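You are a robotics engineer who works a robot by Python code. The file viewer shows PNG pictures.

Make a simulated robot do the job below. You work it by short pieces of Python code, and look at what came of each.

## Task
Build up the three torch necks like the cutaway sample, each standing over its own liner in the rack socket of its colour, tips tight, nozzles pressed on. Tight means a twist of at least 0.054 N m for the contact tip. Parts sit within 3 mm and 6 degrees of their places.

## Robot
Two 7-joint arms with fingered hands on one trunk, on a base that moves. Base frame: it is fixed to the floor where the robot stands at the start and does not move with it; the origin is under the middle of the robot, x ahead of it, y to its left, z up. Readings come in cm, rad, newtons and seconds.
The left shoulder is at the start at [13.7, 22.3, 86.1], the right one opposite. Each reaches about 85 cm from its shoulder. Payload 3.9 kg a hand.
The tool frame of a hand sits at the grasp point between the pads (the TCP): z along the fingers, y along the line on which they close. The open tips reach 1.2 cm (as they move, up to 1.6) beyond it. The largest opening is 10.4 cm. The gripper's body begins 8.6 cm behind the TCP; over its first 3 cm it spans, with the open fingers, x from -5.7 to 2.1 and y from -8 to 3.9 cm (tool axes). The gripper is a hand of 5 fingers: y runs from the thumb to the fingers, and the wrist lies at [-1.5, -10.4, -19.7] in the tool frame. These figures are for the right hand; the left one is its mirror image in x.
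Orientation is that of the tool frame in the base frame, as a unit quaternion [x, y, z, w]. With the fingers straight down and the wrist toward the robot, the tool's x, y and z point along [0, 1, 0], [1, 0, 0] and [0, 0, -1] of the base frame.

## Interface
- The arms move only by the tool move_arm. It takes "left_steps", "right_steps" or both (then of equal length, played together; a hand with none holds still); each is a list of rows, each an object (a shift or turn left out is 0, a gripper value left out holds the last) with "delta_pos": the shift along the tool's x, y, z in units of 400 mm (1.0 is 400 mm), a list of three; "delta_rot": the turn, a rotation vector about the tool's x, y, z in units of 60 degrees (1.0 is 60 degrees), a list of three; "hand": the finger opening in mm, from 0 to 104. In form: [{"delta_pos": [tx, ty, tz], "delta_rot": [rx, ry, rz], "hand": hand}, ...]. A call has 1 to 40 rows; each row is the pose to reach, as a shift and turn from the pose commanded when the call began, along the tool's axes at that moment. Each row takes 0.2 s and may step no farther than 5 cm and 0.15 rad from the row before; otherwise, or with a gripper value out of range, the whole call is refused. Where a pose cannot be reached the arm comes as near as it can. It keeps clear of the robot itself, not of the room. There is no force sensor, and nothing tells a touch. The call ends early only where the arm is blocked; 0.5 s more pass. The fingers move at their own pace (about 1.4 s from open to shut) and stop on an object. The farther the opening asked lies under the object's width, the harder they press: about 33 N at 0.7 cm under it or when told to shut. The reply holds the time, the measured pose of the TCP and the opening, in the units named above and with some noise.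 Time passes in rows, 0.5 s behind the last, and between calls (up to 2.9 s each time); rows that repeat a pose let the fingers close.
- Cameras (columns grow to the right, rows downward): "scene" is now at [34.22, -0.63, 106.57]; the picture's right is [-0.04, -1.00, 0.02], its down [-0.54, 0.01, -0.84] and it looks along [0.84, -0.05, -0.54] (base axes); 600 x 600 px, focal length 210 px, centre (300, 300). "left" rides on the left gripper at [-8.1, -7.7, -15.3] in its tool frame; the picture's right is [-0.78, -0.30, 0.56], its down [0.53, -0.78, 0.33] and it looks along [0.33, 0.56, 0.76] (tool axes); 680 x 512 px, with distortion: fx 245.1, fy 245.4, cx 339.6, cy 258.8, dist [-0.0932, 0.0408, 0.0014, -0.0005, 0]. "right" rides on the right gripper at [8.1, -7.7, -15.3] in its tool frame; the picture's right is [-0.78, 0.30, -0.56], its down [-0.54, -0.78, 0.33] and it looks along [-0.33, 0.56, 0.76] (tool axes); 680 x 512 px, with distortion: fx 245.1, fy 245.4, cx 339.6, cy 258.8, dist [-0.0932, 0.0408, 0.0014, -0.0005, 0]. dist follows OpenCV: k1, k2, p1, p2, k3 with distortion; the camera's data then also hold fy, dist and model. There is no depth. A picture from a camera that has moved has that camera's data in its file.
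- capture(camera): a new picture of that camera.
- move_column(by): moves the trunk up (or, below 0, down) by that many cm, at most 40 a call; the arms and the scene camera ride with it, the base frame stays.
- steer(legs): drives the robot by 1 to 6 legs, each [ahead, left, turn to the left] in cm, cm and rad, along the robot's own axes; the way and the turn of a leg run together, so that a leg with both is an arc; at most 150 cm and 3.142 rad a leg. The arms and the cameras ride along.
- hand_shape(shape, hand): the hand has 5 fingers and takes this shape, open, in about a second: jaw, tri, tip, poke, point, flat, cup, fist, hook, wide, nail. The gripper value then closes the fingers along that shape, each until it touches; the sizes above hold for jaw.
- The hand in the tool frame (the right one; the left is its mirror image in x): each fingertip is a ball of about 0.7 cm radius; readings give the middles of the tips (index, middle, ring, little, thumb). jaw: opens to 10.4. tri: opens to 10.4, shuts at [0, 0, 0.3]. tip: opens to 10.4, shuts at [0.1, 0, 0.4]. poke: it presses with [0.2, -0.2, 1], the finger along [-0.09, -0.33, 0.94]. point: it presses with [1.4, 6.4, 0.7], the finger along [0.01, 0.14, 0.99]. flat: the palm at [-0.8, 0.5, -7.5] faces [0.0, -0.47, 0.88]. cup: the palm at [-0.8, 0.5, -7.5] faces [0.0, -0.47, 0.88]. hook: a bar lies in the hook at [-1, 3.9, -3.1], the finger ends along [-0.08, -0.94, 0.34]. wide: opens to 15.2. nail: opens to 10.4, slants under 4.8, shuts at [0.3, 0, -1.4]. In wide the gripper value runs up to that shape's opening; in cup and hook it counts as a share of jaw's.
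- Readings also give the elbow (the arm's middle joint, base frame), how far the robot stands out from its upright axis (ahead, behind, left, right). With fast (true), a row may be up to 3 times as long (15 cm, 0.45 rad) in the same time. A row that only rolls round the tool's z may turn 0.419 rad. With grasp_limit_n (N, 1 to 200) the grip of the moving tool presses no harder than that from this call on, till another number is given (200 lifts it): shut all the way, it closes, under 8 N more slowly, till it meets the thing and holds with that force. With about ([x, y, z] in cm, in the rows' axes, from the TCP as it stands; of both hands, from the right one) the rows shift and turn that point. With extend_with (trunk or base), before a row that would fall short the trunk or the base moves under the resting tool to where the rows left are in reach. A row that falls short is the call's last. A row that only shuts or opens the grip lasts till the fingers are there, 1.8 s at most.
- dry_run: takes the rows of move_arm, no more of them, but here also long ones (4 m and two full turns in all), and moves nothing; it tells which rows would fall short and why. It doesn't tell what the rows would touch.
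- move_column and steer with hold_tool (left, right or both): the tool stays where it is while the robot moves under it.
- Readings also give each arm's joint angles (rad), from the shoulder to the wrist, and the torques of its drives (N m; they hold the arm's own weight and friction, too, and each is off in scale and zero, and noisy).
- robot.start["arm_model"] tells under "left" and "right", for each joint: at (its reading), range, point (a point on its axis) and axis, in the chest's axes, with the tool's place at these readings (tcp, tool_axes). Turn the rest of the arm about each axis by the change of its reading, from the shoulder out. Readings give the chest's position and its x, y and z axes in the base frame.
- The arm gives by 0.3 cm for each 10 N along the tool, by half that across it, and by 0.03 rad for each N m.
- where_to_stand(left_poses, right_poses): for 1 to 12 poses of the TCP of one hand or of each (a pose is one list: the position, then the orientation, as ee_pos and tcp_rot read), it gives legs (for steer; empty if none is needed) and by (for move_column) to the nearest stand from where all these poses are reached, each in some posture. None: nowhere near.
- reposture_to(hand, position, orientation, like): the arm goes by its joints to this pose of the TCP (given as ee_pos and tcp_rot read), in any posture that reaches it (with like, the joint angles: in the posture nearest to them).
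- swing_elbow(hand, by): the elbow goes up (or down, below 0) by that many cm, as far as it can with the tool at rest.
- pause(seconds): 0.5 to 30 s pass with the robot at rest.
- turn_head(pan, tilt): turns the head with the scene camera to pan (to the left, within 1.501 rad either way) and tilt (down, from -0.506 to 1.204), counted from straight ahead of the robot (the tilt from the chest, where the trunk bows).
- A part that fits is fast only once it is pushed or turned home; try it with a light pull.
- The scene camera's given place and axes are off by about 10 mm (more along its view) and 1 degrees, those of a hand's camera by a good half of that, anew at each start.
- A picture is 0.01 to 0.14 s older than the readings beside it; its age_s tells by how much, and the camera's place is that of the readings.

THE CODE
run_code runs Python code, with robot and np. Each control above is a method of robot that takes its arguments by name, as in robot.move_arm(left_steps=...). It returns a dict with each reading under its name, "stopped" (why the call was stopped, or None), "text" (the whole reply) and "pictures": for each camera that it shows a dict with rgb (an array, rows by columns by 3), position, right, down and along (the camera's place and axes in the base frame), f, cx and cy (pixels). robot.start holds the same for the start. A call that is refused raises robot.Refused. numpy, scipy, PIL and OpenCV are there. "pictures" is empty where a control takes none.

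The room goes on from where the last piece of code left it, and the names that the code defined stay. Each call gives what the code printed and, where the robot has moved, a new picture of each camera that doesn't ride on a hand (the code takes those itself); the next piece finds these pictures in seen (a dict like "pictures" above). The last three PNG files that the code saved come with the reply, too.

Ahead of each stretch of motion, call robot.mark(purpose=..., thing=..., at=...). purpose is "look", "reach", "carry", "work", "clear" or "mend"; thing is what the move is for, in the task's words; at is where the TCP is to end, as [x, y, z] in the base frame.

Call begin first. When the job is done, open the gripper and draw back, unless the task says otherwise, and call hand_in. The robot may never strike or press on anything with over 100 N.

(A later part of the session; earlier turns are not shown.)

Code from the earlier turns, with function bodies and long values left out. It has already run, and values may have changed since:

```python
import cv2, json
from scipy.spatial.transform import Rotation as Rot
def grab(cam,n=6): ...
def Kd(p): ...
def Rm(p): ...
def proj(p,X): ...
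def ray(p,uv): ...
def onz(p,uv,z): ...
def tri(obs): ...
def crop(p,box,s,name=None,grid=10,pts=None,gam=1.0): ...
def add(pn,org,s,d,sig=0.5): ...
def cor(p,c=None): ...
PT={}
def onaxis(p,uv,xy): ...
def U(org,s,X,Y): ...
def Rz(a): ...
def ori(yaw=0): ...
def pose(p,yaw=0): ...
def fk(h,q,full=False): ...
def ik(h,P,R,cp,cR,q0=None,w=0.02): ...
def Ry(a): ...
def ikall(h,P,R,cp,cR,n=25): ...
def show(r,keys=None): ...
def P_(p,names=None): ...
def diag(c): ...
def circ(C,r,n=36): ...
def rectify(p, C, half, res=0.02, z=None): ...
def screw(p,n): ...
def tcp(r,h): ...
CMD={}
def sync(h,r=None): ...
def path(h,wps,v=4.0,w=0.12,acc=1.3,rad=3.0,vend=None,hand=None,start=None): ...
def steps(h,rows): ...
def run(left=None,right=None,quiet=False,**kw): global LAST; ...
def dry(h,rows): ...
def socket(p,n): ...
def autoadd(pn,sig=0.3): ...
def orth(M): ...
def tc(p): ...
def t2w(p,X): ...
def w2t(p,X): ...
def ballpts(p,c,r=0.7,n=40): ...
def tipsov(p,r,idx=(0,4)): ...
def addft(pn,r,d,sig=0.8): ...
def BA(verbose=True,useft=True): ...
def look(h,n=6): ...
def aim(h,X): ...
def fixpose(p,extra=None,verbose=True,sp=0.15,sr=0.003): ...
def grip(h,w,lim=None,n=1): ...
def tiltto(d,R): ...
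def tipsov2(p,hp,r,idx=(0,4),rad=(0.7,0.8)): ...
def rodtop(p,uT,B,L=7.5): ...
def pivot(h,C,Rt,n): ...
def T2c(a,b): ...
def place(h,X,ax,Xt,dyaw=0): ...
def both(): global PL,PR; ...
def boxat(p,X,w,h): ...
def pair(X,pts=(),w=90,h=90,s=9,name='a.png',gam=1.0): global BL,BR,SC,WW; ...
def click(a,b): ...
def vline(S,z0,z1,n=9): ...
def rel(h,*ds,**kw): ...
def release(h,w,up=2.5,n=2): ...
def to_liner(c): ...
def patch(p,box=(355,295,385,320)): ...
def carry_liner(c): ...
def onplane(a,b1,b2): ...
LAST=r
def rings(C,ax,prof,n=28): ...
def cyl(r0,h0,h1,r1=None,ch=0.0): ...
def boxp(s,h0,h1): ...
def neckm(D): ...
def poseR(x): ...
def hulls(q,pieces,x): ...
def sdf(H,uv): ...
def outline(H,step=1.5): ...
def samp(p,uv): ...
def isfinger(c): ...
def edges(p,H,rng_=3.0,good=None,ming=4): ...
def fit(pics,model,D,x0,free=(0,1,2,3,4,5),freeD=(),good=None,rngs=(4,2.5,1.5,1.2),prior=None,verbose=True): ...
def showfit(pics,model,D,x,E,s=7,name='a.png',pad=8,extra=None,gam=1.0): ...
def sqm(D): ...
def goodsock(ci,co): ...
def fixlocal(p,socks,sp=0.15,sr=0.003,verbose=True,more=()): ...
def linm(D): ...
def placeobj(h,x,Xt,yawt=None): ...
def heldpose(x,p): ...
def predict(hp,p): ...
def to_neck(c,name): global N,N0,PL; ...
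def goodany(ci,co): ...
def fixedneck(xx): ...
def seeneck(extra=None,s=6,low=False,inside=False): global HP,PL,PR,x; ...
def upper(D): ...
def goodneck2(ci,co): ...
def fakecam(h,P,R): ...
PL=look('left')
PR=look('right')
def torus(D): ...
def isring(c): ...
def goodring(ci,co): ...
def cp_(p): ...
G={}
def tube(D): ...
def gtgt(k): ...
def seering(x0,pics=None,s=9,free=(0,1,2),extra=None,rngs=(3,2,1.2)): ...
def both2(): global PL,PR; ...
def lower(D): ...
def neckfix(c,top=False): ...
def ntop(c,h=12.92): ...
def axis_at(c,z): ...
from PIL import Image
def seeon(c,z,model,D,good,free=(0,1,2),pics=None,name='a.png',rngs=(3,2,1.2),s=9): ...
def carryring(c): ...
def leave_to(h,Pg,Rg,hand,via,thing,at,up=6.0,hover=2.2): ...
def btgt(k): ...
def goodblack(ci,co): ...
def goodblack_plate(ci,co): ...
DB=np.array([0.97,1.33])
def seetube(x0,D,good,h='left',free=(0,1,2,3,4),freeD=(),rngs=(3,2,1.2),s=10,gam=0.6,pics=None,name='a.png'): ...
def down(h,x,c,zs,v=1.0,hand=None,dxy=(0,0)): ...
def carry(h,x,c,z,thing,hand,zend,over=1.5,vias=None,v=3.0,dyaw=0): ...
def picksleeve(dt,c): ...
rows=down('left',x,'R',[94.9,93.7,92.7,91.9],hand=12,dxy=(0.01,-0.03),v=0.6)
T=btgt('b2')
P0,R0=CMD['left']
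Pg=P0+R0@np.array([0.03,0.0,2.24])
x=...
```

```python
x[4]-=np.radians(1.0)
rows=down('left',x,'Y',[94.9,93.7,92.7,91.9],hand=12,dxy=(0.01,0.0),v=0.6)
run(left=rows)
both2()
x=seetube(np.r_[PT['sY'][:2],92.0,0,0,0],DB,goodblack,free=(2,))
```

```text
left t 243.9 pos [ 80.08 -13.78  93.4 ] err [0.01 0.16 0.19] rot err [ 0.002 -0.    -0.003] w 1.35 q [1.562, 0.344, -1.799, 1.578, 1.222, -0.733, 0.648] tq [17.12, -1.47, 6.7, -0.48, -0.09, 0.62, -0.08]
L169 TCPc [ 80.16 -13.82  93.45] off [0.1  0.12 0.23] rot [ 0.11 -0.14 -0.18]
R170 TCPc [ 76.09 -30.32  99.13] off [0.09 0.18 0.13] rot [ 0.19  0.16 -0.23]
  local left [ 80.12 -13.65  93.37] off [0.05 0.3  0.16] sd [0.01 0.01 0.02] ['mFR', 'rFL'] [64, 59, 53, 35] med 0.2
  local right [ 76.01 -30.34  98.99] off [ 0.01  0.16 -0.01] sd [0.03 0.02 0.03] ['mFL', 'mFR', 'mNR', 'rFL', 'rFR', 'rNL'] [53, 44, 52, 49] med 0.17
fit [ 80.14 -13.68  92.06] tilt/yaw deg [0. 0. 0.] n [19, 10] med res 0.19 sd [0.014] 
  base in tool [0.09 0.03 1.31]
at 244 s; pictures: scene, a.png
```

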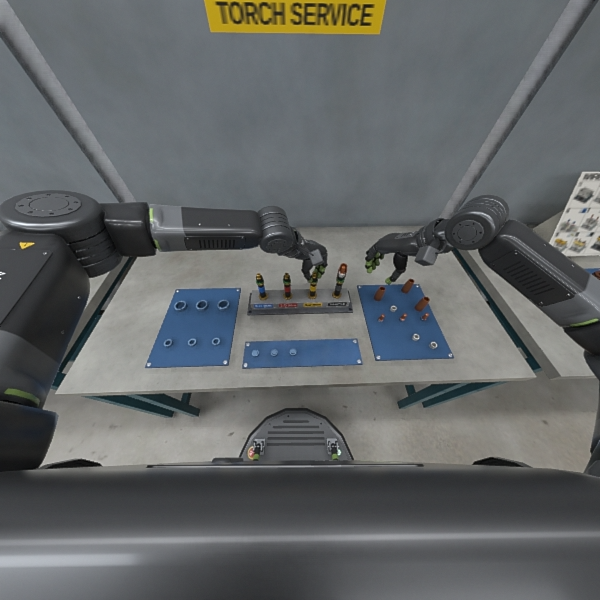

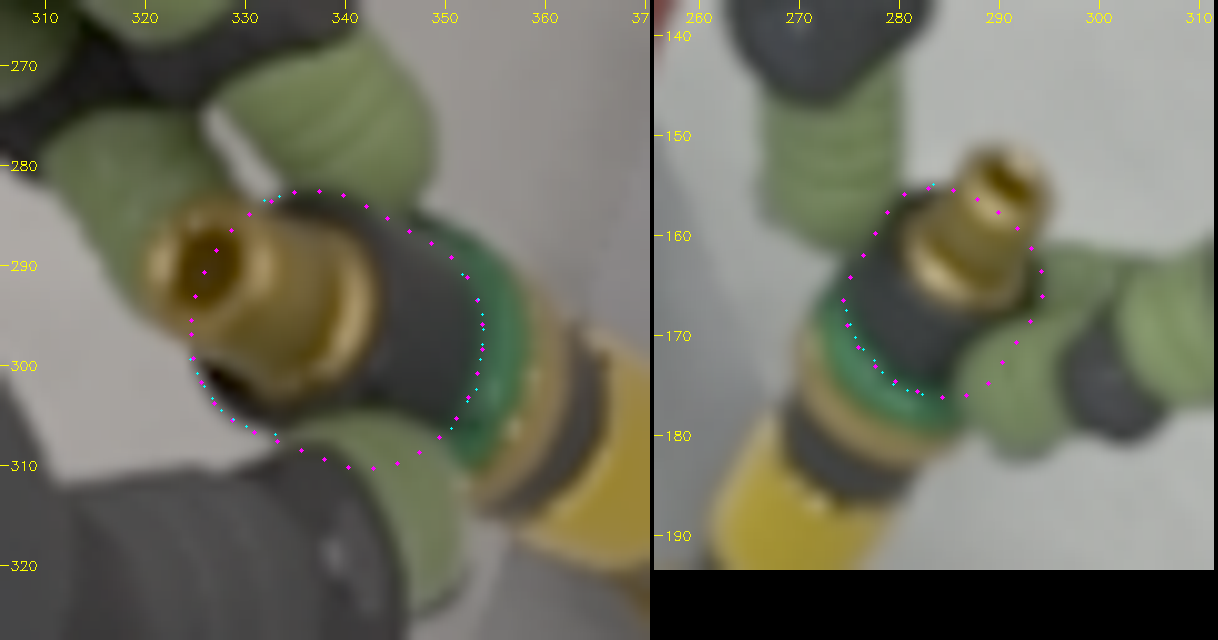

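```python
img=np.clip(PL['rgb'],0,255).astype(np.uint8).copy()
cands=[((76,18,99),-42),((76,18,92),-55),((72,18,95),-55),((80,18,95),-60),((84,18,95),-70),((82,20,92),-65)]
cols=[(255,0,0),(0,255,0),(0,0,255),(255,255,0),(255,0,255),(0,255,255)]
for (P,yw),col in zip(cands,cols):
    pc=fakecam('left',np.array(P,float),ori(yw))
    print(P,yw,np.round(pc['position'],1))
    for c in 'BRY':
        pts=np.array([np.r_[PT['s'+c][:2],z] for z in (88,94.75,100)])
        uv=proj(pc,pts); print('   ',c,uv.round(0).tolist(),round(np.linalg.norm(pts[1]-pc['position']),1))
        cv2.polylines(img,[uv.round().astype(np.int32)],False,col,2)
Image.fromarray(img).resize((1020,768)).save('a.png')
Image.fromarray(np.clip(PR['rgb'],0,255).astype(np.uint8)).resize((1020,768)).save('b.png')
```

```text
(76, 18, 99) -42 [ 64.3  17.3 114.1]
    B [[411.0, 189.0], [389.0, 156.0], [366.0, 120.0]] 28.8
    R [[428.0, 138.0], [410.0, 98.0], [392.0, 55.0]] 33.8
    Y [[443.0, 91.0], [429.0, 45.0], [416.0, -7.0]] 39.8
(76, 18, 92) -55 [ 64.4  19.9 107.1]
    B [[359.0, 164.0], [323.0, 122.0], [283.0, 75.0]] 26.3
    R [[368.0, 113.0], [338.0, 65.0], [304.0, 12.0]] 32.3
    Y [[375.0, 70.0], [349.0, 18.0], [321.0, -44.0]] 39.1
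(72, 18, 95) -55 [ 60.4  19.9 110.1]
    B [[345.0, 184.0], [313.0, 152.0], [279.0, 119.0]] 30.1
    R [[354.0, 138.0], [326.0, 101.0], [297.0, 64.0]] 35.6
    Y [[362.0, 98.0], [337.0, 58.0], [312.0, 17.0]] 41.8
(80, 18, 95) -60 [ 68.7  20.9 110.1]
    B [[391.0, 175.0], [362.0, 136.0], [331.0, 93.0]] 26.4
    R [[392.0, 126.0], [367.0, 82.0], [340.0, 35.0]] 32.7
    Y [[393.0, 85.0], [370.0, 39.0], [347.0, -12.0]] 39.5
(84, 18, 95) -70 [ 73.3  22.8 110.1]
    B [[400.0, 169.0], [374.0, 127.0], [344.0, 81.0]] 26.4
    R [[391.0, 124.0], [366.0, 81.0], [339.0, 34.0]] 33.0
    Y [[383.0, 89.0], [360.0, 45.0], [336.0, -3.0]] 40.2
(82, 20, 92) -65 [ 71.   23.9 107.1]
    B [[384.0, 143.0], [353.0, 94.0], [316.0, 38.0]] 26.3
    R [[381.0, 97.0], [353.0, 46.0], [322.0, -14.0]] 33.2
    Y [[378.0, 60.0], [353.0, 7.0], [326.0, -59.0]] 40.6
at 244 s; pictures: a.png, b.png
```

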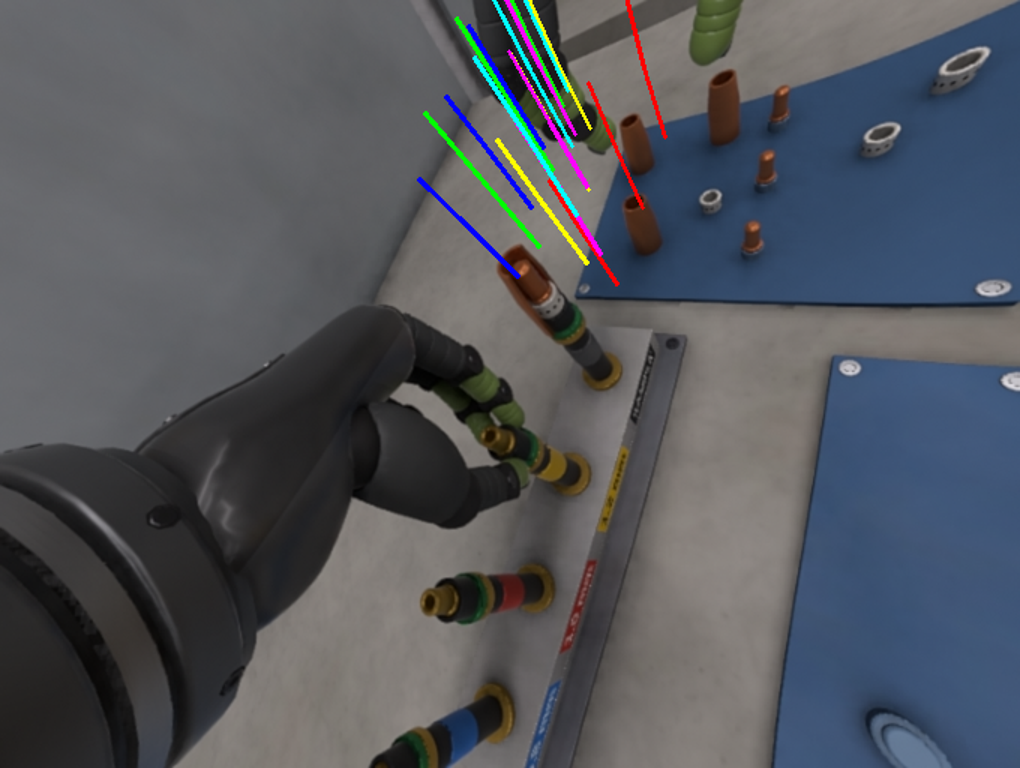

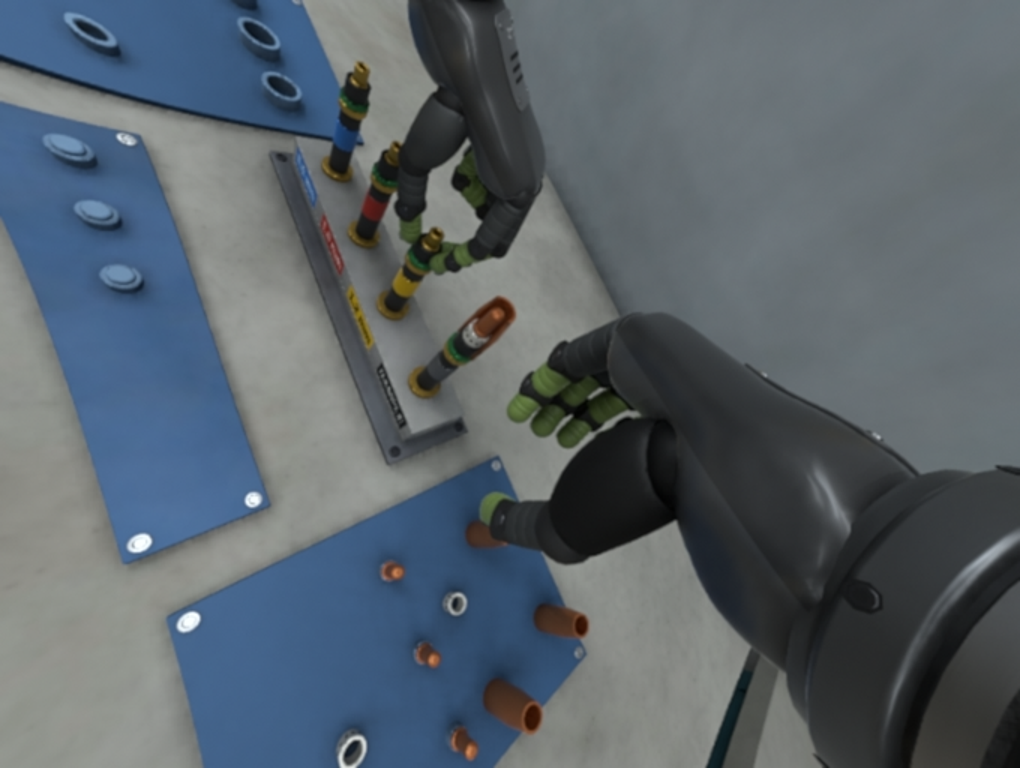

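```python
RO=ori(-52)@Rot.from_euler('x',-8,degrees=True).as_matrix()
print(RO[:,2])
PO=np.array([78.5,16.5,96.0])
pc=fakecam('left',PO,RO); print(pc['position'].round(1))
for c in 'BRY':
    pts=np.array([np.r_[PT['s'+c][:2],z] for z in (88,94.75,100)]); print(c,proj(pc,pts).round(0).tolist())
P0,R0=CMD['left']
rows=path('left',[(P0+(0,0,3),R0),(P0+(0,0,6),R0),(np.array([78.5,4,99.5]),RO),(PO,RO)],v=4,rad=2.0,hand=31)
print(np.array([r[0] for r in rows]).round(1).tolist()); dry('left',rows)
```

```text
[ 0.086 -0.11  -0.99 ]
[ 65.6  19.4 109.8]
B [[407.0, 203.0], [379.0, 165.0], [349.0, 125.0]]
R [[417.0, 154.0], [394.0, 112.0], [370.0, 70.0]]
Y [[425.0, 113.0], [406.0, 70.0], [386.0, 26.0]]
[[80.1, -13.9, 94.1], [80.1, -13.9, 96.3], [80.0, -13.2, 99.0], [79.7, -9.4, 99.3], [79.3, -5.5, 99.3], [79.0, -1.5, 99.4], [78.6, 2.5, 99.5], [78.5, 6.4, 98.8], [78.5, 10.2, 97.8], [78.5, 13.5, 96.8], [78.5, 15.6, 96.2], [78.5, 16.5, 96.0]]
at 244 s; pictures: scene
```

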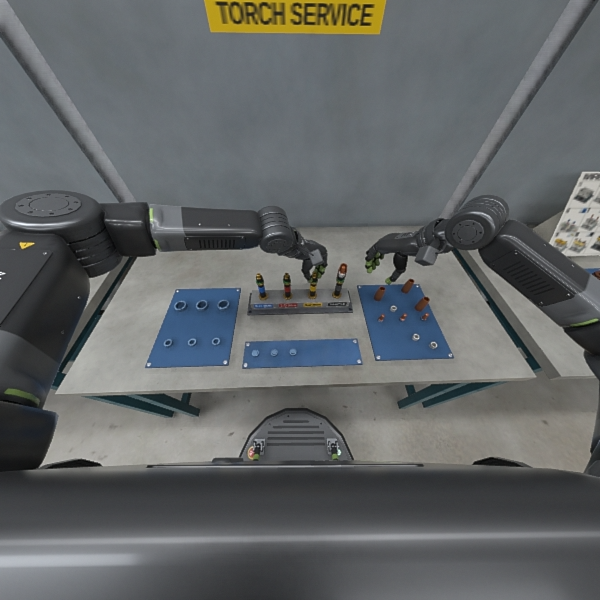

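```python
PO=np.array([78.5,17.5,96.0])
rows=path('left',[(P0+(0,0,3),R0),(P0+(0,0,6),R0),(np.array([78.5,4,99.5]),RO),(PO,RO)],v=4,rad=2.0,hand=31)
txt=dry('left',rows); print(txt)
if 'every row' in txt:
    robot.mark(purpose='clear',thing='black insulator sleeve on the yellow neck',at=[78.5,17.5,96.0])
    grip('left',31)
    run(left=rows)
    both2()
    for c in 'BRY':
        xb=seetube(np.r_[PT['s'+c][:2],92.0,0,0,0],DB,goodblack,free=(0,1,2),name='b.png')
    Image.fromarray(np.clip(PL['rgb'],0,255).astype(np.uint8)).resize((1020,768)).save('c.png')
    crop(PR,(140,340,420,512),5,'a.png')
```

```text
every row is in reach
left fingertips at the last pose, as now bent (base frame): [[78.6, 16.1, 95.9], [80.0, 17.3, 96.0], [79.6, 20.4, 102.2], [80.3, 21.2, 102.7], [77.6, 19.0, 95.6]]
left t 245.6 pos [ 80.07 -13.79  93.3 ] err [0.   0.15 0.09] rot err [ 0.002 -0.    -0.001] w 2.92 q [1.56, 0.344, -1.799, 1.578, 1.22, -0.733, 0.649] tq [18.8, -0.63, 7.72, -0.14, -0.16, 0.81, -0.04]
  tips [-0.93, 2.34, 0.44] [0.89, 2.24, 0.41] [-0.03, -2.34, 0.23]
left t 248.7 pos [78.5  17.85 96.27] err [0.   0.35 0.27] rot err [0.004 0.001 0.003] w 2.92 q [1.506, 1.187, -1.696, 1.756, 1.883, -0.663, -0.546] tq [13.83, -0.5, 7.41, 0.15, 0.29, 0.82, 0.0]
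L171 TCPc [78.49 17.78 96.13] off [-0.01  0.28  0.13] rot [0.17 0.04 0.02]
R172 TCPc [ 76.06 -30.38  99.02] off [0.06 0.12 0.02] rot [ 0.15  0.28 -0.28]
  local left [78.29 17.93 96.2 ] off [-0.21  0.43  0.2 ] sd [0.03 0.02 0.04] ['mFL', 'lFR', 'lFL'] [36, 66, 65, 54] med 0.12
  local right [ 76.03 -30.21  98.98] off [ 0.03  0.29 -0.02] sd [0.03 0.02 0.03] ['mFL', 'mFR', 'mNR', 'rFL', 'rFR', 'rNL'] [49, 48, 57, 44] med 0.14
fit [79.46  2.27 92.12] tilt/yaw deg [0. 0. 0.] n [27, 30] med res 0.12 sd [0.008 0.01  0.01 ] 
  base in tool [-8.73 12.41  5.75]
fit [79.77 -5.71 92.14] tilt/yaw deg [0. 0. 0.] n [27, 22] med res 0.13 sd [0.01  0.013 0.011] 
  base in tool [-13.41  18.84   6.57]
fit [ 80.1  -13.7   92.12] tilt/yaw deg [0. 0. 0.] n [22, 19] med res 0.11 sd [0.01  0.012 0.012] 
  base in tool [-18.05  25.28   7.43]
at 249 s; pictures: scene, b.png, c.png, a.png
```

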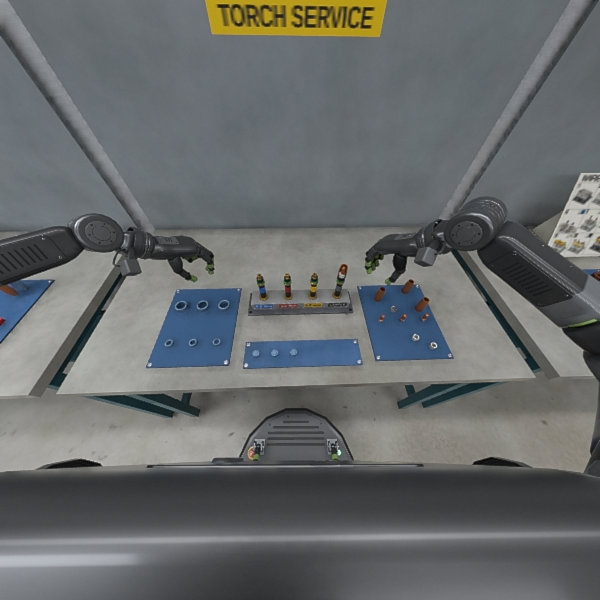

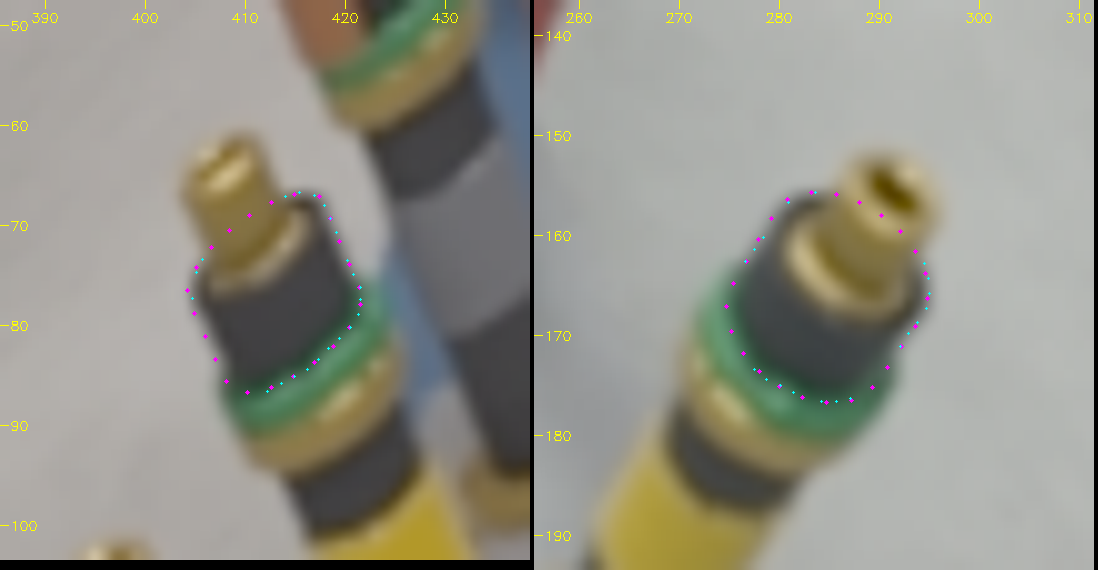

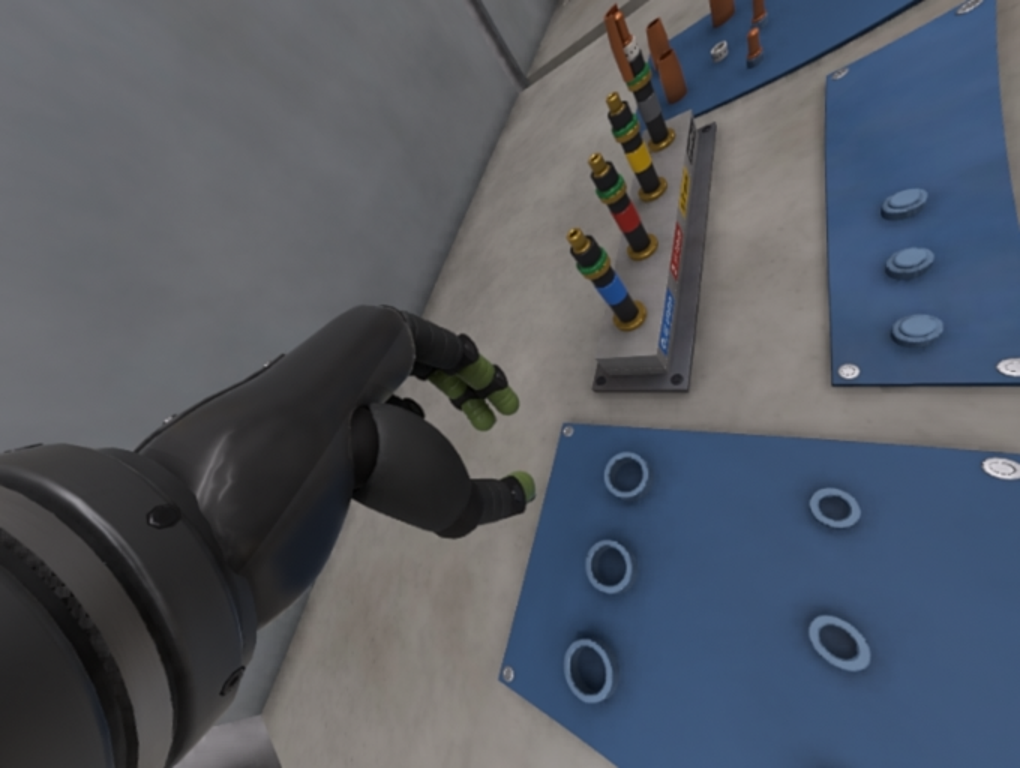

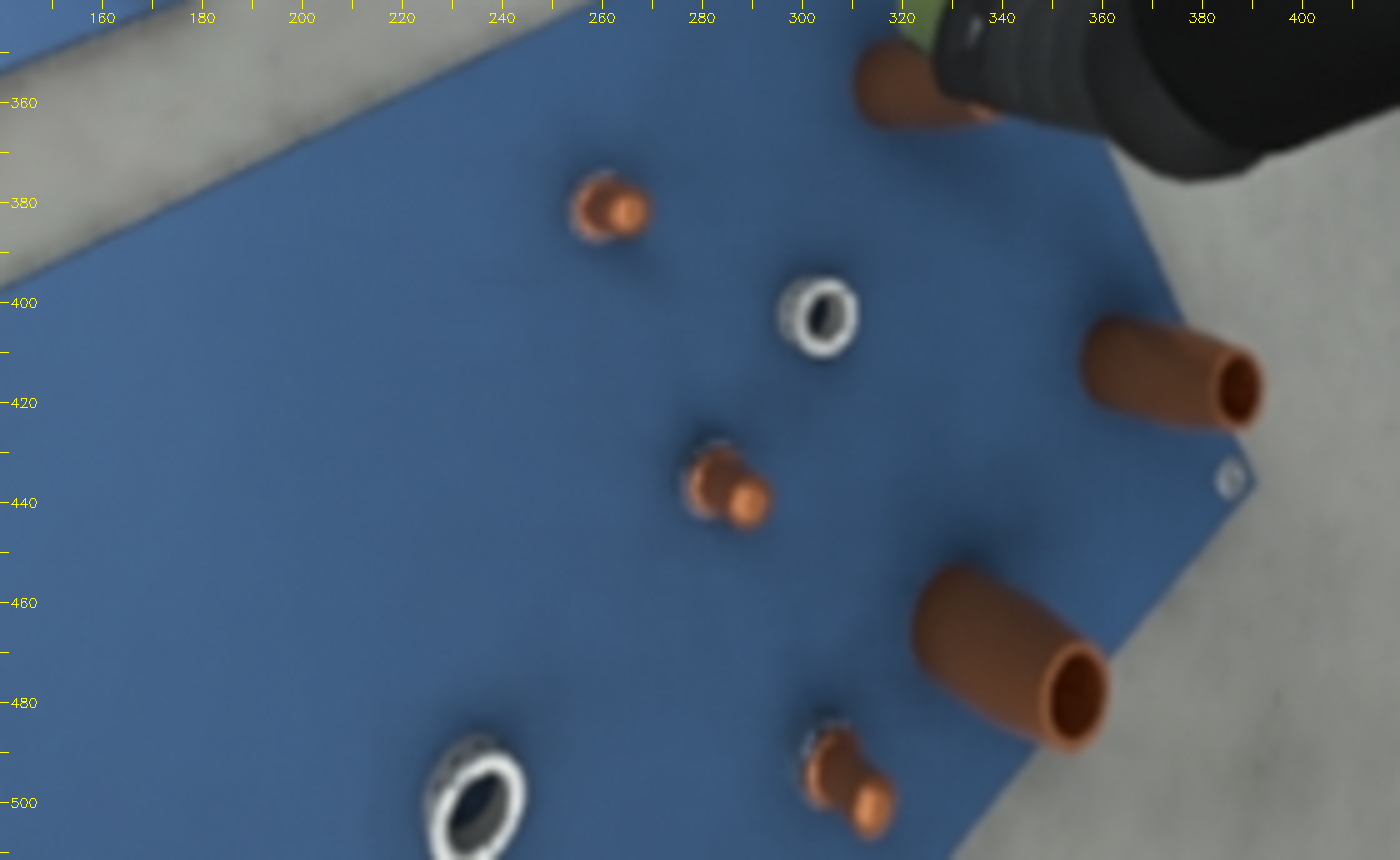

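```python
def dtgt(k,yaw=42): return np.array([G[k][0],G[k][1],81.66])-ori(yaw)@np.array([0,0.05,0])
T=dtgt('d2')
robot.mark(purpose='reach',thing='white gas diffuser',at=[float(v) for v in T])
r=robot.hand_shape(shape='tri',hand='right'); print(r['stopped'],r['right_width'],r['right_fingertips'])
Pg=T-np.array([0.0,0.15,0.0])
rows=path('right',[(Pg+(1,2,9),42),(Pg+(0,0,5),42),(Pg+(0,0,2.2),42)],v=3.5,rad=2.0,hand=30)
print(np.array([r[0] for r in rows]).round(1).tolist()); txt=dry('right',rows); print(txt)
if 'every row' in txt:
    run(right=rows)
    both2()
    Image.fromarray(np.clip(PR['rgb'],0,255).astype(np.uint8)).resize((1020,768)).save('c.png')
    crop(PR,(290,250,390,340),10,'a.png',pts=None)
```

```text
None 9.87 [[0.87, 5.84, 0.29], [-0.85, 5.78, 0.44], [-2.48, -0.8, -5.28], [-3.73, -0.82, -5.63], [-0.01, -5.85, 0.2]]
[[75.6, -31.1, 98.6], [74.7, -32.5, 97.7], [73.2, -34.7, 96.2], [71.6, -37.1, 94.6], [70.1, -39.5, 93.0], [68.5, -41.9, 91.5], [67.4, -43.8, 89.2], [66.8, -44.9, 86.6], [66.7, -45.1, 84.7], [66.7, -45.1, 83.9]]
every row is in reach
right fingertips at the last pose, as now bent (base frame): [[70.5, -40.5, 83.6], [71.6, -41.9, 83.5], [67.9, -47.4, 89.2], [68.6, -48.4, 89.6], [62.3, -49.0, 83.7]]
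right t 252.7 pos [ 66.73 -45.03  84.04] err [0.03 0.06 0.18] rot err [ 0.003  0.001 -0.005] w 2.77 q [0.387, 1.463, -0.892, 1.888, 1.634, -0.52, -0.522] tq [7.39, 11.58, 6.46, 2.47, 0.15, 0.55, -0.1]
L173 TCPc [78.49 17.76 96.17] off [-0.01  0.26  0.17] rot [0.23 0.01 0.03]
R174 TCPc [ 66.82 -45.02  83.91] off [0.12 0.07 0.05] rot [ 0.2   0.22 -0.23]
  local left [78.3  17.91 96.24] off [-0.2   0.41  0.24] sd [0.03 0.02 0.04] ['mFL', 'lFR', 'lFL'] [46, 63, 62, 44] med 0.13
  local right [ 66.76 -44.97  83.81] off [ 0.06  0.12 -0.05] sd [0.02 0.02 0.03] ['mFR', 'mNR', 'rNL', 'rNR'] [83, 7, 58] med 0.21
at 253 s; pictures: scene, c.png, a.png
```

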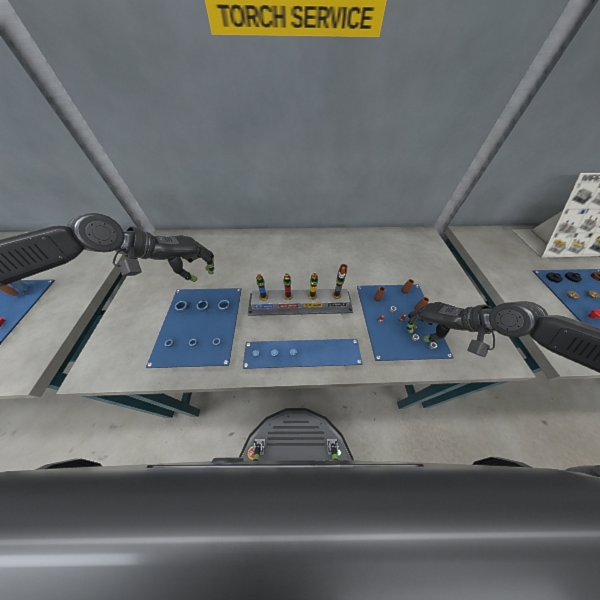

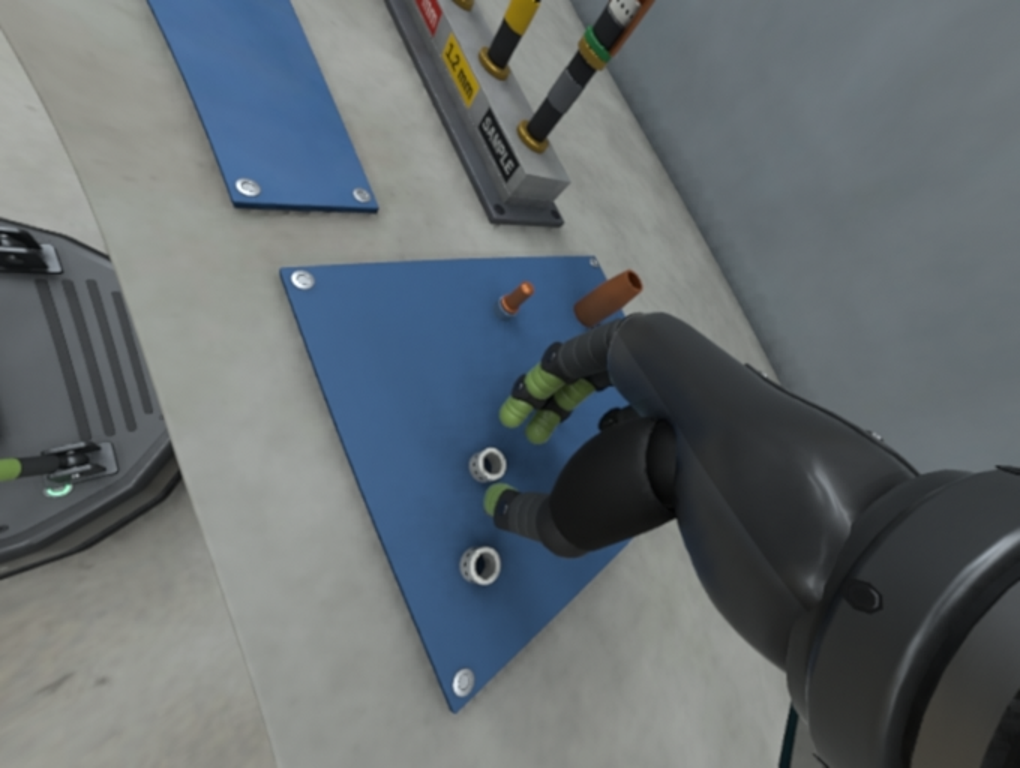

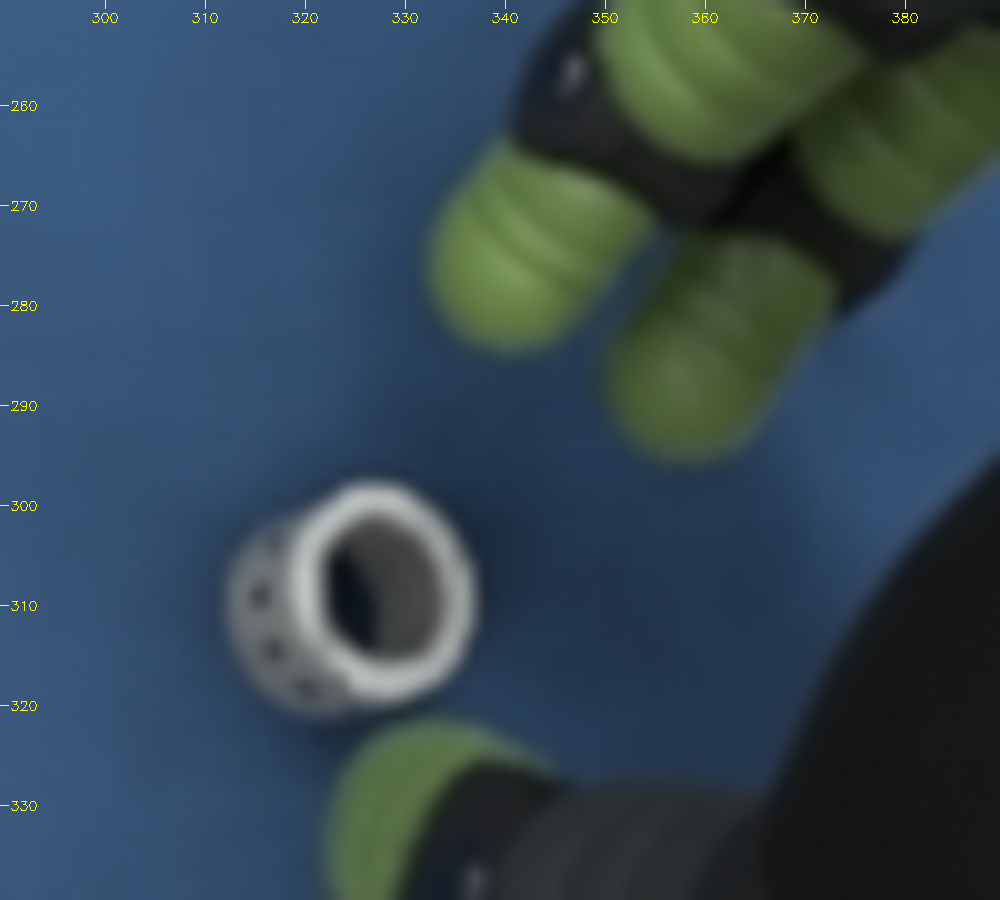

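```python
def iswhite(c): return (c.mean(-1)>62)&(c[...,2]<1.3*c[...,0])&(c[...,2]>0.85*c[...,0])
def goodwhite_plate(ci,co): return bool(iswhite(ci)) and (co[2]>1.35*co[0])
DD=np.array([0.87,1.25])
x,D,E=fit([PR],tube,DD,np.r_[G['d2'][:3],0,0,0],free=(0,1),freeD=(0,1),good=goodwhite_plate,rngs=(3,2,1.2))
print(w2t(PR,x[:3]))
tp=tipsov(PR,LAST,idx=(0,1,4))
print(type(tp),np.shape(tp))
try:
    showfit([PR],tube,D,x,E,s=10,pad=30,extra=tp)
except Exception as e:
    print(e); crop(PR,(290,250,390,340),10,'a.png',pts=tp)
```

```text
fit [ 66.69 -44.89  80.45] tilt/yaw deg [0. 0. 0.] n [39] med res 0.08 sd [0.016 0.006] D [0.85 1.2 ]
[ 0.084 -0.     3.361]
<class 'numpy.ndarray'> (120, 2)
operands could not be broadcast together with shapes (120,2) (3,)
at 253 s; pictures: a.png
```

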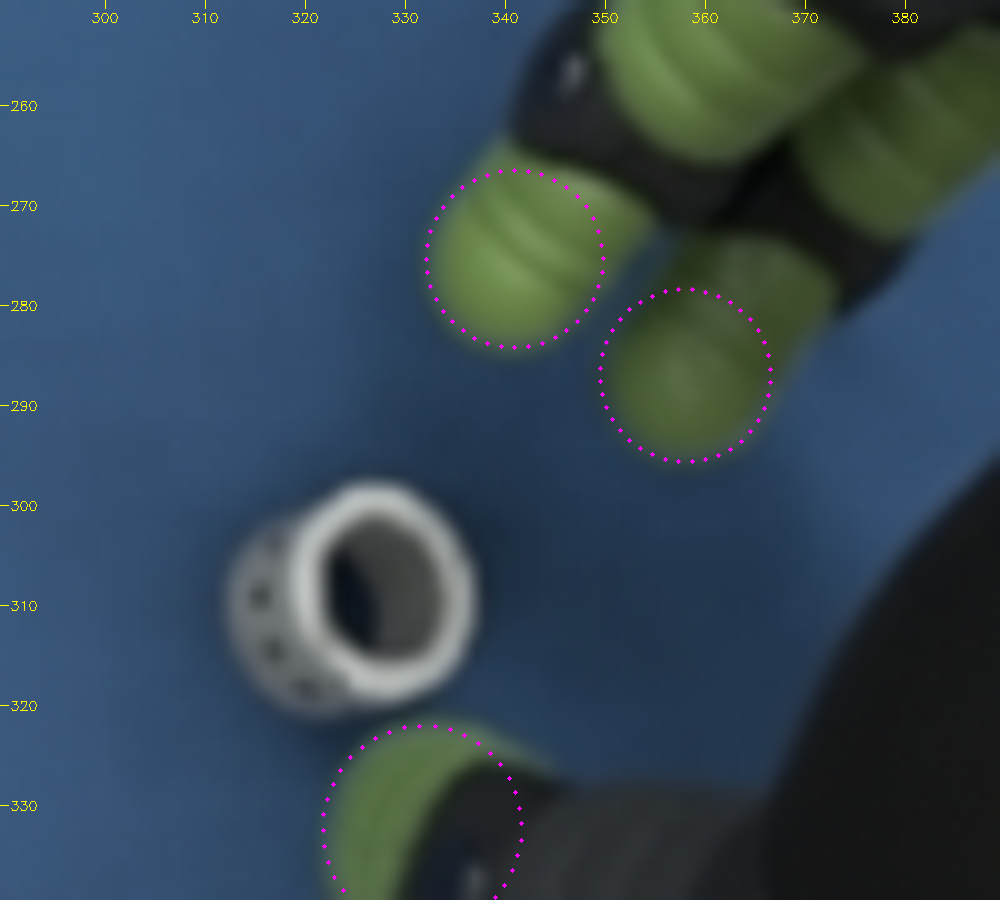

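```python
DD=np.array([0.86,1.23])
P0,R0=CMD['right']
Pg=P0+R0@np.array([0.07,-0.05,2.24])
run(right=path('right',[(Pg,R0)],v=1.2,acc=0.6,hand=30))
grip('right',10,5)
S=PT['sB']; robot.mark(purpose='carry',thing='white gas diffuser',at=[float(S[0]),float(S[1]),94.6])
run(right=rel('right',(0,0,2.0),v=0.8,hand=10))
both2()
P,R=tc(PR)
x=seetube(np.r_[P+R@np.array([0.0,0.1,1.2]),0,0,0],DD,goodwhite_plate,h='right',pics=[PR],free=(0,1,3,4),gam=1)
```

```text
right t 253.9 pos [ 66.74 -45.01  81.83] err [0.12 0.06 0.21] rot err [ 0.003  0.001 -0.005] w 2.77 q [0.367, 1.422, -0.906, 1.848, 1.62, -0.494, -0.546] tq [5.16, 11.89, 4.69, 2.78, -0.11, 0.48, -0.06]
right t 254.6 pos [ 66.59 -45.17  81.9 ] err [-0.03 -0.1   0.28] rot err [ 0.001  0.006 -0.005] w 1.2 q [0.367, 1.426, -0.906, 1.85, 1.616, -0.497, -0.543] tq [6.04, 10.8, 4.77, 2.8, -0.1, 0.55, -0.06]
  tips [0.92, 1.26, 0.41] [-0.9, 1.26, 0.44] [0.05, -1.76, 0.36]
right t 256.2 pos [ 66.64 -44.96  83.64] err [0.02 0.11 0.02] rot err [ 0.003  0.003 -0.005] w 1.07 q [0.38, 1.459, -0.888, 1.887, 1.632, -0.515, -0.524] tq [6.94, 12.11, 6.21, 2.68, 0.12, 0.63, -0.09]
L175 TCPc [78.5  17.77 96.17] off [0.   0.27 0.17] rot [0.23 0.01 0.03]
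R176 TCPc [ 66.76 -44.85  83.56] off [ 0.14  0.22 -0.06] rot [ 0.13  0.15 -0.22]
  local left [78.31 17.9  96.24] off [-0.19  0.4   0.24] sd [0.03 0.02 0.04] ['mFL', 'lFR', 'lFL'] [45, 59, 63, 44] med 0.13
  local right [ 66.68 -44.97  83.56] off [ 0.06  0.1  -0.06] sd [0.02 0.02 0.03] ['mFR', 'mNR', 'rNL', 'rNR'] [89, 5, 51] med 0.24
fit [ 66.9  -44.87  82.36] tilt/yaw deg [  4.03 -12.7    0.  ] n [17] med res 0.08 sd [0.039 0.021 0.047 0.088] 
  base in tool [-0.08  0.23  1.2 ]
at 256 s; pictures: scene, a.png
```

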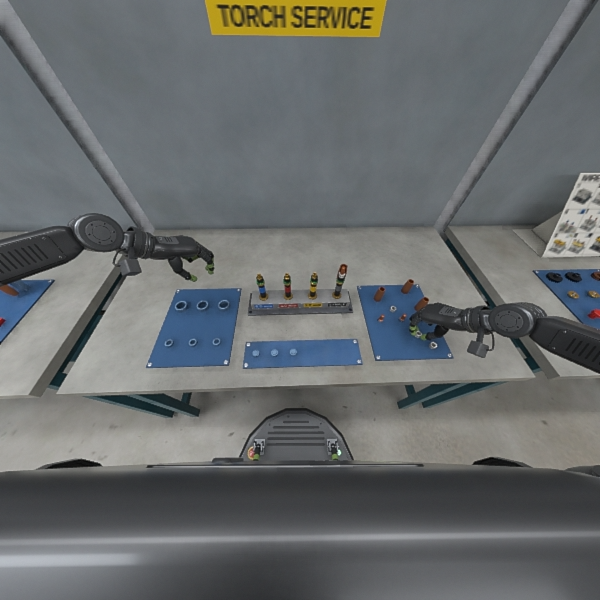

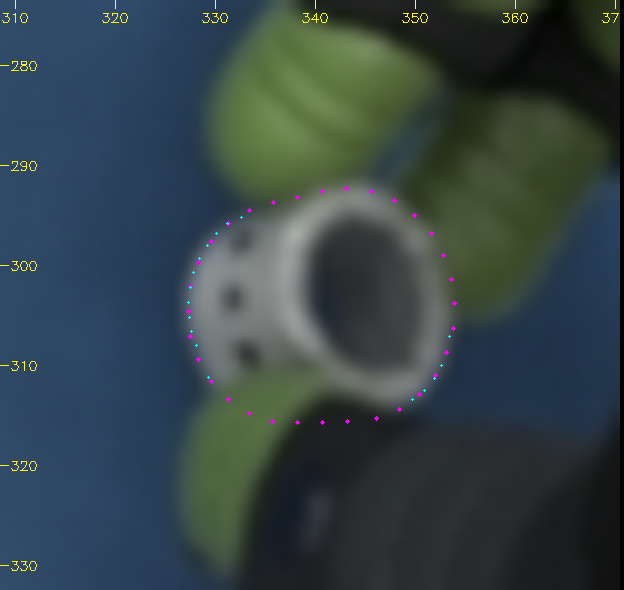

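```python
x[3:5]=0; x[:3]=P+R@np.array([0.0,0.1,1.2])
hp=heldpose(x,PR)
rows=carry('right',x,'B',95.5,'white gas diffuser',10,94.6,v=4.0,vias=lambda P0,R0,Pt,Rt:[(P0+(0,2,7),R0),(Pt+(-8,-14,2.0),Rt),(Pt+(-3,-2,2.0),Rt)])
txt=dry('right',rows); print(txt)
if 'every row' in txt:
    run(right=rows)
    both2()
    pair(predict(hp,PR)[:3],w=60,h=60,s=11)
```

```text
[[66.6, -44.9, 84.1], [66.6, -44.6, 85.3], [66.6, -44.0, 87.2], [66.6, -43.2, 89.7], [67.0, -40.6, 91.3], [67.6, -36.9, 92.2], [68.1, -33.3, 93.2], [68.7, -29.6, 94.1], [69.2, -26.0, 95.1], [69.8, -22.3, 96.0], [70.4, -18.7, 97.0], [70.9, -15.0, 97.9], [71.7, -11.4, 98.7], [73.1, -7.8, 98.7], [74.6, -4.3, 98.7], [75.9, -1.2, 98.7], [77.6, 0.8, 98.5], [79.0, 1.8, 98.0], [79.3, 2.0, 97.2], [79.4, 2.1, 96.7]]
every row is in reach
right fingertips at the last pose, as now bent (base frame): [[79.7, 3.5, 96.3], [80.9, 2.2, 96.2], [80.6, -0.3, 102.2], [81.3, -1.2, 102.9], [78.4, 1.2, 96.4]]
right t 261.6 pos [79.42  2.13 96.63] err [ 0.02  0.08 -0.1 ] rot err [0.003 0.001 0.004] w 0.92 q [1.101, 0.117, -1.103, 1.546, 0.754, -1.337, 0.471] tq [16.18, -1.57, 6.07, 4.69, -0.41, 0.67, -0.07]
L177 TCPc [78.62 17.84 96.19] off [0.12 0.34 0.19] rot [ 0.24  0.2  -0.01]
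R178 TCPc [79.45  2.16 96.68] off [ 0.05  0.1  -0.05] rot [0.09 0.13 0.21]
  local left [78.39 18.   96.16] off [-0.11  0.5   0.16] sd [0.03 0.02 0.04] ['mFL', 'lFR', 'lFL'] [48, 58, 63, 39] med 0.14
  local right [79.4   2.18 96.64] off [-0.    0.12 -0.09] sd [0.03 0.02 0.03] ['mFL', 'lFR'] [0, 36, 57, 61] med 0.14
at 262 s; pictures: scene, a.png
```

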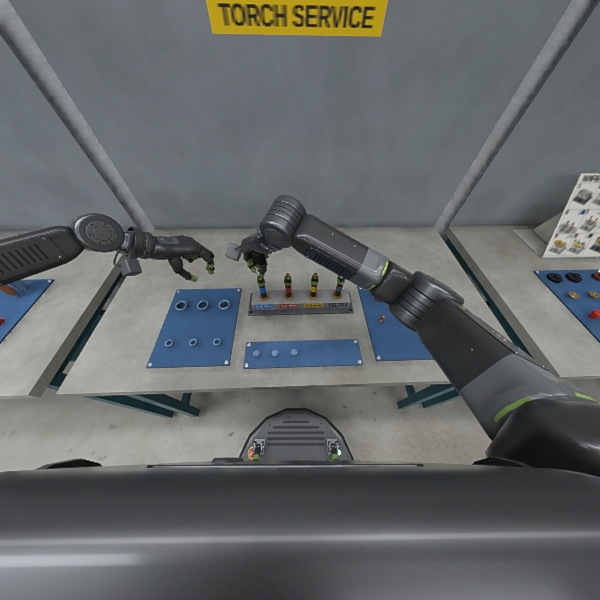

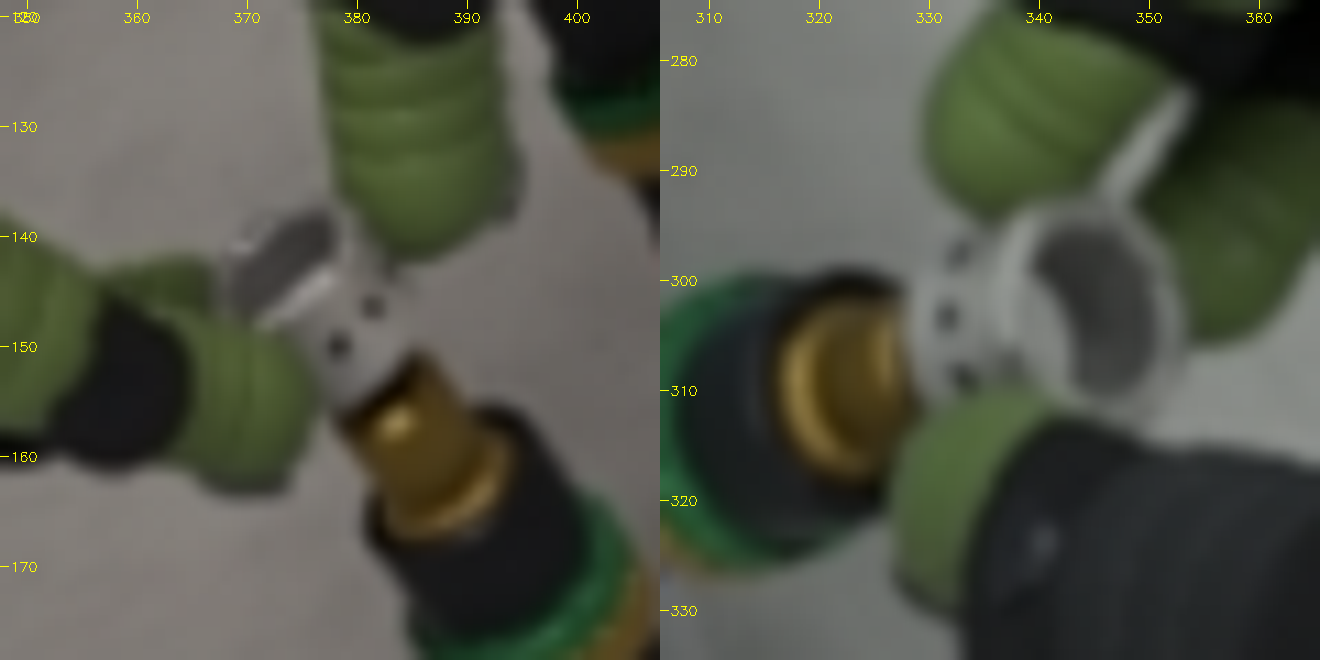

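```python
from scipy.ndimage import map_coordinates
from scipy.optimize import least_squares
def samp(img,uv): return np.stack([map_coordinates(img[...,k],[uv[...,1],uv[...,0]],order=1,mode='nearest') for k in range(3)],-1)
def tubecurves(x,p,D):
    ro,ri,h=D; R=poseR(x); C=x[:3]
    c=R.T@(p['position']-C); ph=np.arctan2(c[1],c[0]); d=np.hypot(c[0],c[1]); a0=np.arccos(min(ro/d,1))
    def cir(r,z,a): return np.c_[r*np.cos(a),r*np.sin(a),np.full(len(a),z)]
    out=[]
    out.append(('ti',cir(ri,h,ph+np.linspace(0,2*np.pi,33))))
    out.append(('to',cir(ro,h,ph+np.linspace(0,2*np.pi,41))))
    out.append(('bi',cir(ri,0,ph+np.pi+np.linspace(-1.2,1.2,13))))
    out.append(('bo',cir(ro,0,ph+np.linspace(-a0,a0,17))))
    zz=np.linspace(0,h,8)
    out.append(('s1',np.c_[np.full(8,ro*np.cos(ph+a0)),np.full(8,ro*np.sin(ph+a0)),zz]))
    out.append(('s2',np.c_[np.full(8,ro*np.cos(ph-a0)),np.full(8,ro*np.sin(ph-a0)),zz[::-1]]))
    return [(n,proj(p,X@R.T+C)) for n,X in out]
def neutral(c): return (not isfinger(c)) and 0.8<c[2]/max(c[0],1)<1.3 and c.mean()>48
def fitcurves(pics,curvef,D,x0,ok,free=(0,1,2,3,4),freeD=(),rngs=(2.0,1.5,1.0),gmin=3.0,name='a.png',s=11,gam=1.0,prior=None):
    ps=[cor(p) for p in pics]; x=np.array(x0,float); D=np.array(D,float); free=list(free); freeD=list(freeD)
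    for rg in rngs:
        M=[]
        for ip,p in enumerate(ps):
            cs=curvef(x,p,D); allp=np.vstack([u for _,u in cs]); cd=dict(cs)
            for ic,(n,u) in enumerate(cs):
                cen=u.mean(0) if n in('ti','to') else allp.mean(0)
                if n=='bi': cen=cd['ti'].mean(0)+(u.mean(0)-cd['ti'].mean(0))-10*(u[len(u)//2]-u.mean(0))
                for i in range(1,len(u)-1):
                    t=u[i+1]-u[i-1]
                    if np.linalg.norm(t)<1e-6: continue
                    nn=np.array([t[1],-t[0]])/np.linalg.norm(t)
                    if nn@(u[i]-cen)<0: nn=-nn
                    if n=='bi' and cv2.pointPolygonTest(cd['ti'].astype(np.float32),tuple(map(float,u[i])),True)<1.5: continue
                    ss=np.arange(-rg-0.6,rg+0.61,0.1)
                    pr=samp(p['rgb'],u[i]+ss[:,None]*nn); g=(pr[10:]-pr[:-10]); sc=ss[5:-5]
                    gl=g.mean(1); gm=np.linalg.norm(g,axis=1)/3**.5
                    if n=='ti': gm=np.maximum(gl,0)
                    k=int(np.argmax(gm))
                    if k<1 or k>len(gm)-2 or gm[k]<gmin: continue
                    lo=max(k-4,0); hi=min(k+5,len(gm)); ww=np.maximum(gm[lo:hi]-0.7*gm[k],0); off=(sc[lo:hi]*ww).sum()/ww.sum()
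                    e=u[i]+off*nn
                    ci,co=samp(p['rgb'],np.array([e-1.3*nn,e+1.3*nn]))
                    if ok(n,ci,co): M.append((ip,ic,i,e,nn,min(1,gm[k]/10)))
        def res(q):
            xx=x.copy(); xx[free]=q[:len(free)]; DD_=D.copy(); DD_[freeD]=q[len(free):]
            cs=[curvef(xx,p,DD_) for p in ps]
            r=[w*(cs[ip][ic][1][i]-e)@nn for ip,ic,i,e,nn,w in M]
            if prior is not None: r=r+list(prior(xx))
            return np.array(r)
        sol=least_squares(res,np.r_[x[free],D[freeD]],loss='cauchy',f_scale=0.3,diff_step=None,x_scale=0.1)
        x[free]=sol.x[:len(free)]; D[freeD]=sol.x[len(free):]
    sd=np.sqrt(np.diag(np.linalg.pinv(sol.jac.T@sol.jac)))*0.3
    print('fit',x[:3].round(2),'tilt',np.degrees(x[3:5]).round(1),'D',D.round(2),'n',[sum(m[0]==i for m in M) for i in range(len(ps))],'med',np.median(np.abs(sol.fun)).round(2),'sd',sd.round(3))
    ims=[]
    for ip,p in enumerate(ps):
        al=np.vstack([u for _,u in curvef(x,p,D)]); c=al.mean(0).round().astype(int); hw=max(26,int(np.abs(al-c).max())+6)
        box=(max(c[0]-hw,0),max(c[1]-hw,0),c[0]+hw,c[1]+hw); sc_=max(4,int(s*26/hw))
        a=np.ascontiguousarray(crop(pics[ip],box,sc_,None,pts=al,gam=gam))
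        for m in M:
            if m[0]==ip: cv2.circle(a,(int(round((m[3][0]-box[0]+0.5)*sc_)),int(round((m[3][1]-box[1]+0.5)*sc_))),1,(0,255,255),-1)
        ims.append(a)
    Hh=max(a.shape[0] for a in ims)
    Image.fromarray(np.hstack([np.pad(a,((0,Hh-a.shape[0]),(0,4),(0,0))) for a in ims])).save(name)
    return x,D
def okdiff(n,ci,co):
    if n=='ti': return neutral(co) and not isfinger(ci)
    if n=='bi': return not isfinger(ci) and not isfinger(co)
    return neutral(ci)
DDi=np.array([0.86,0.6,1.23])
x,D=fitcurves([PL,PR],tubecurves,DDi,predict(hp,PR),okdiff,freeD=(0,1,2),rngs=(2.5,2,1.5,1.0,1.0))
print(w2t(PR,x[:3]))
```

```text
fit [79.56  2.24 95.23] tilt [0.9 6.1] D [0.81 0.59 1.17] n [60, 71] med 0.29 sd [0.02  0.021 0.018 0.018 0.018 0.009 0.009 0.019]
[-0.07   0.163  1.411]
at 262 s; pictures: a.png
```

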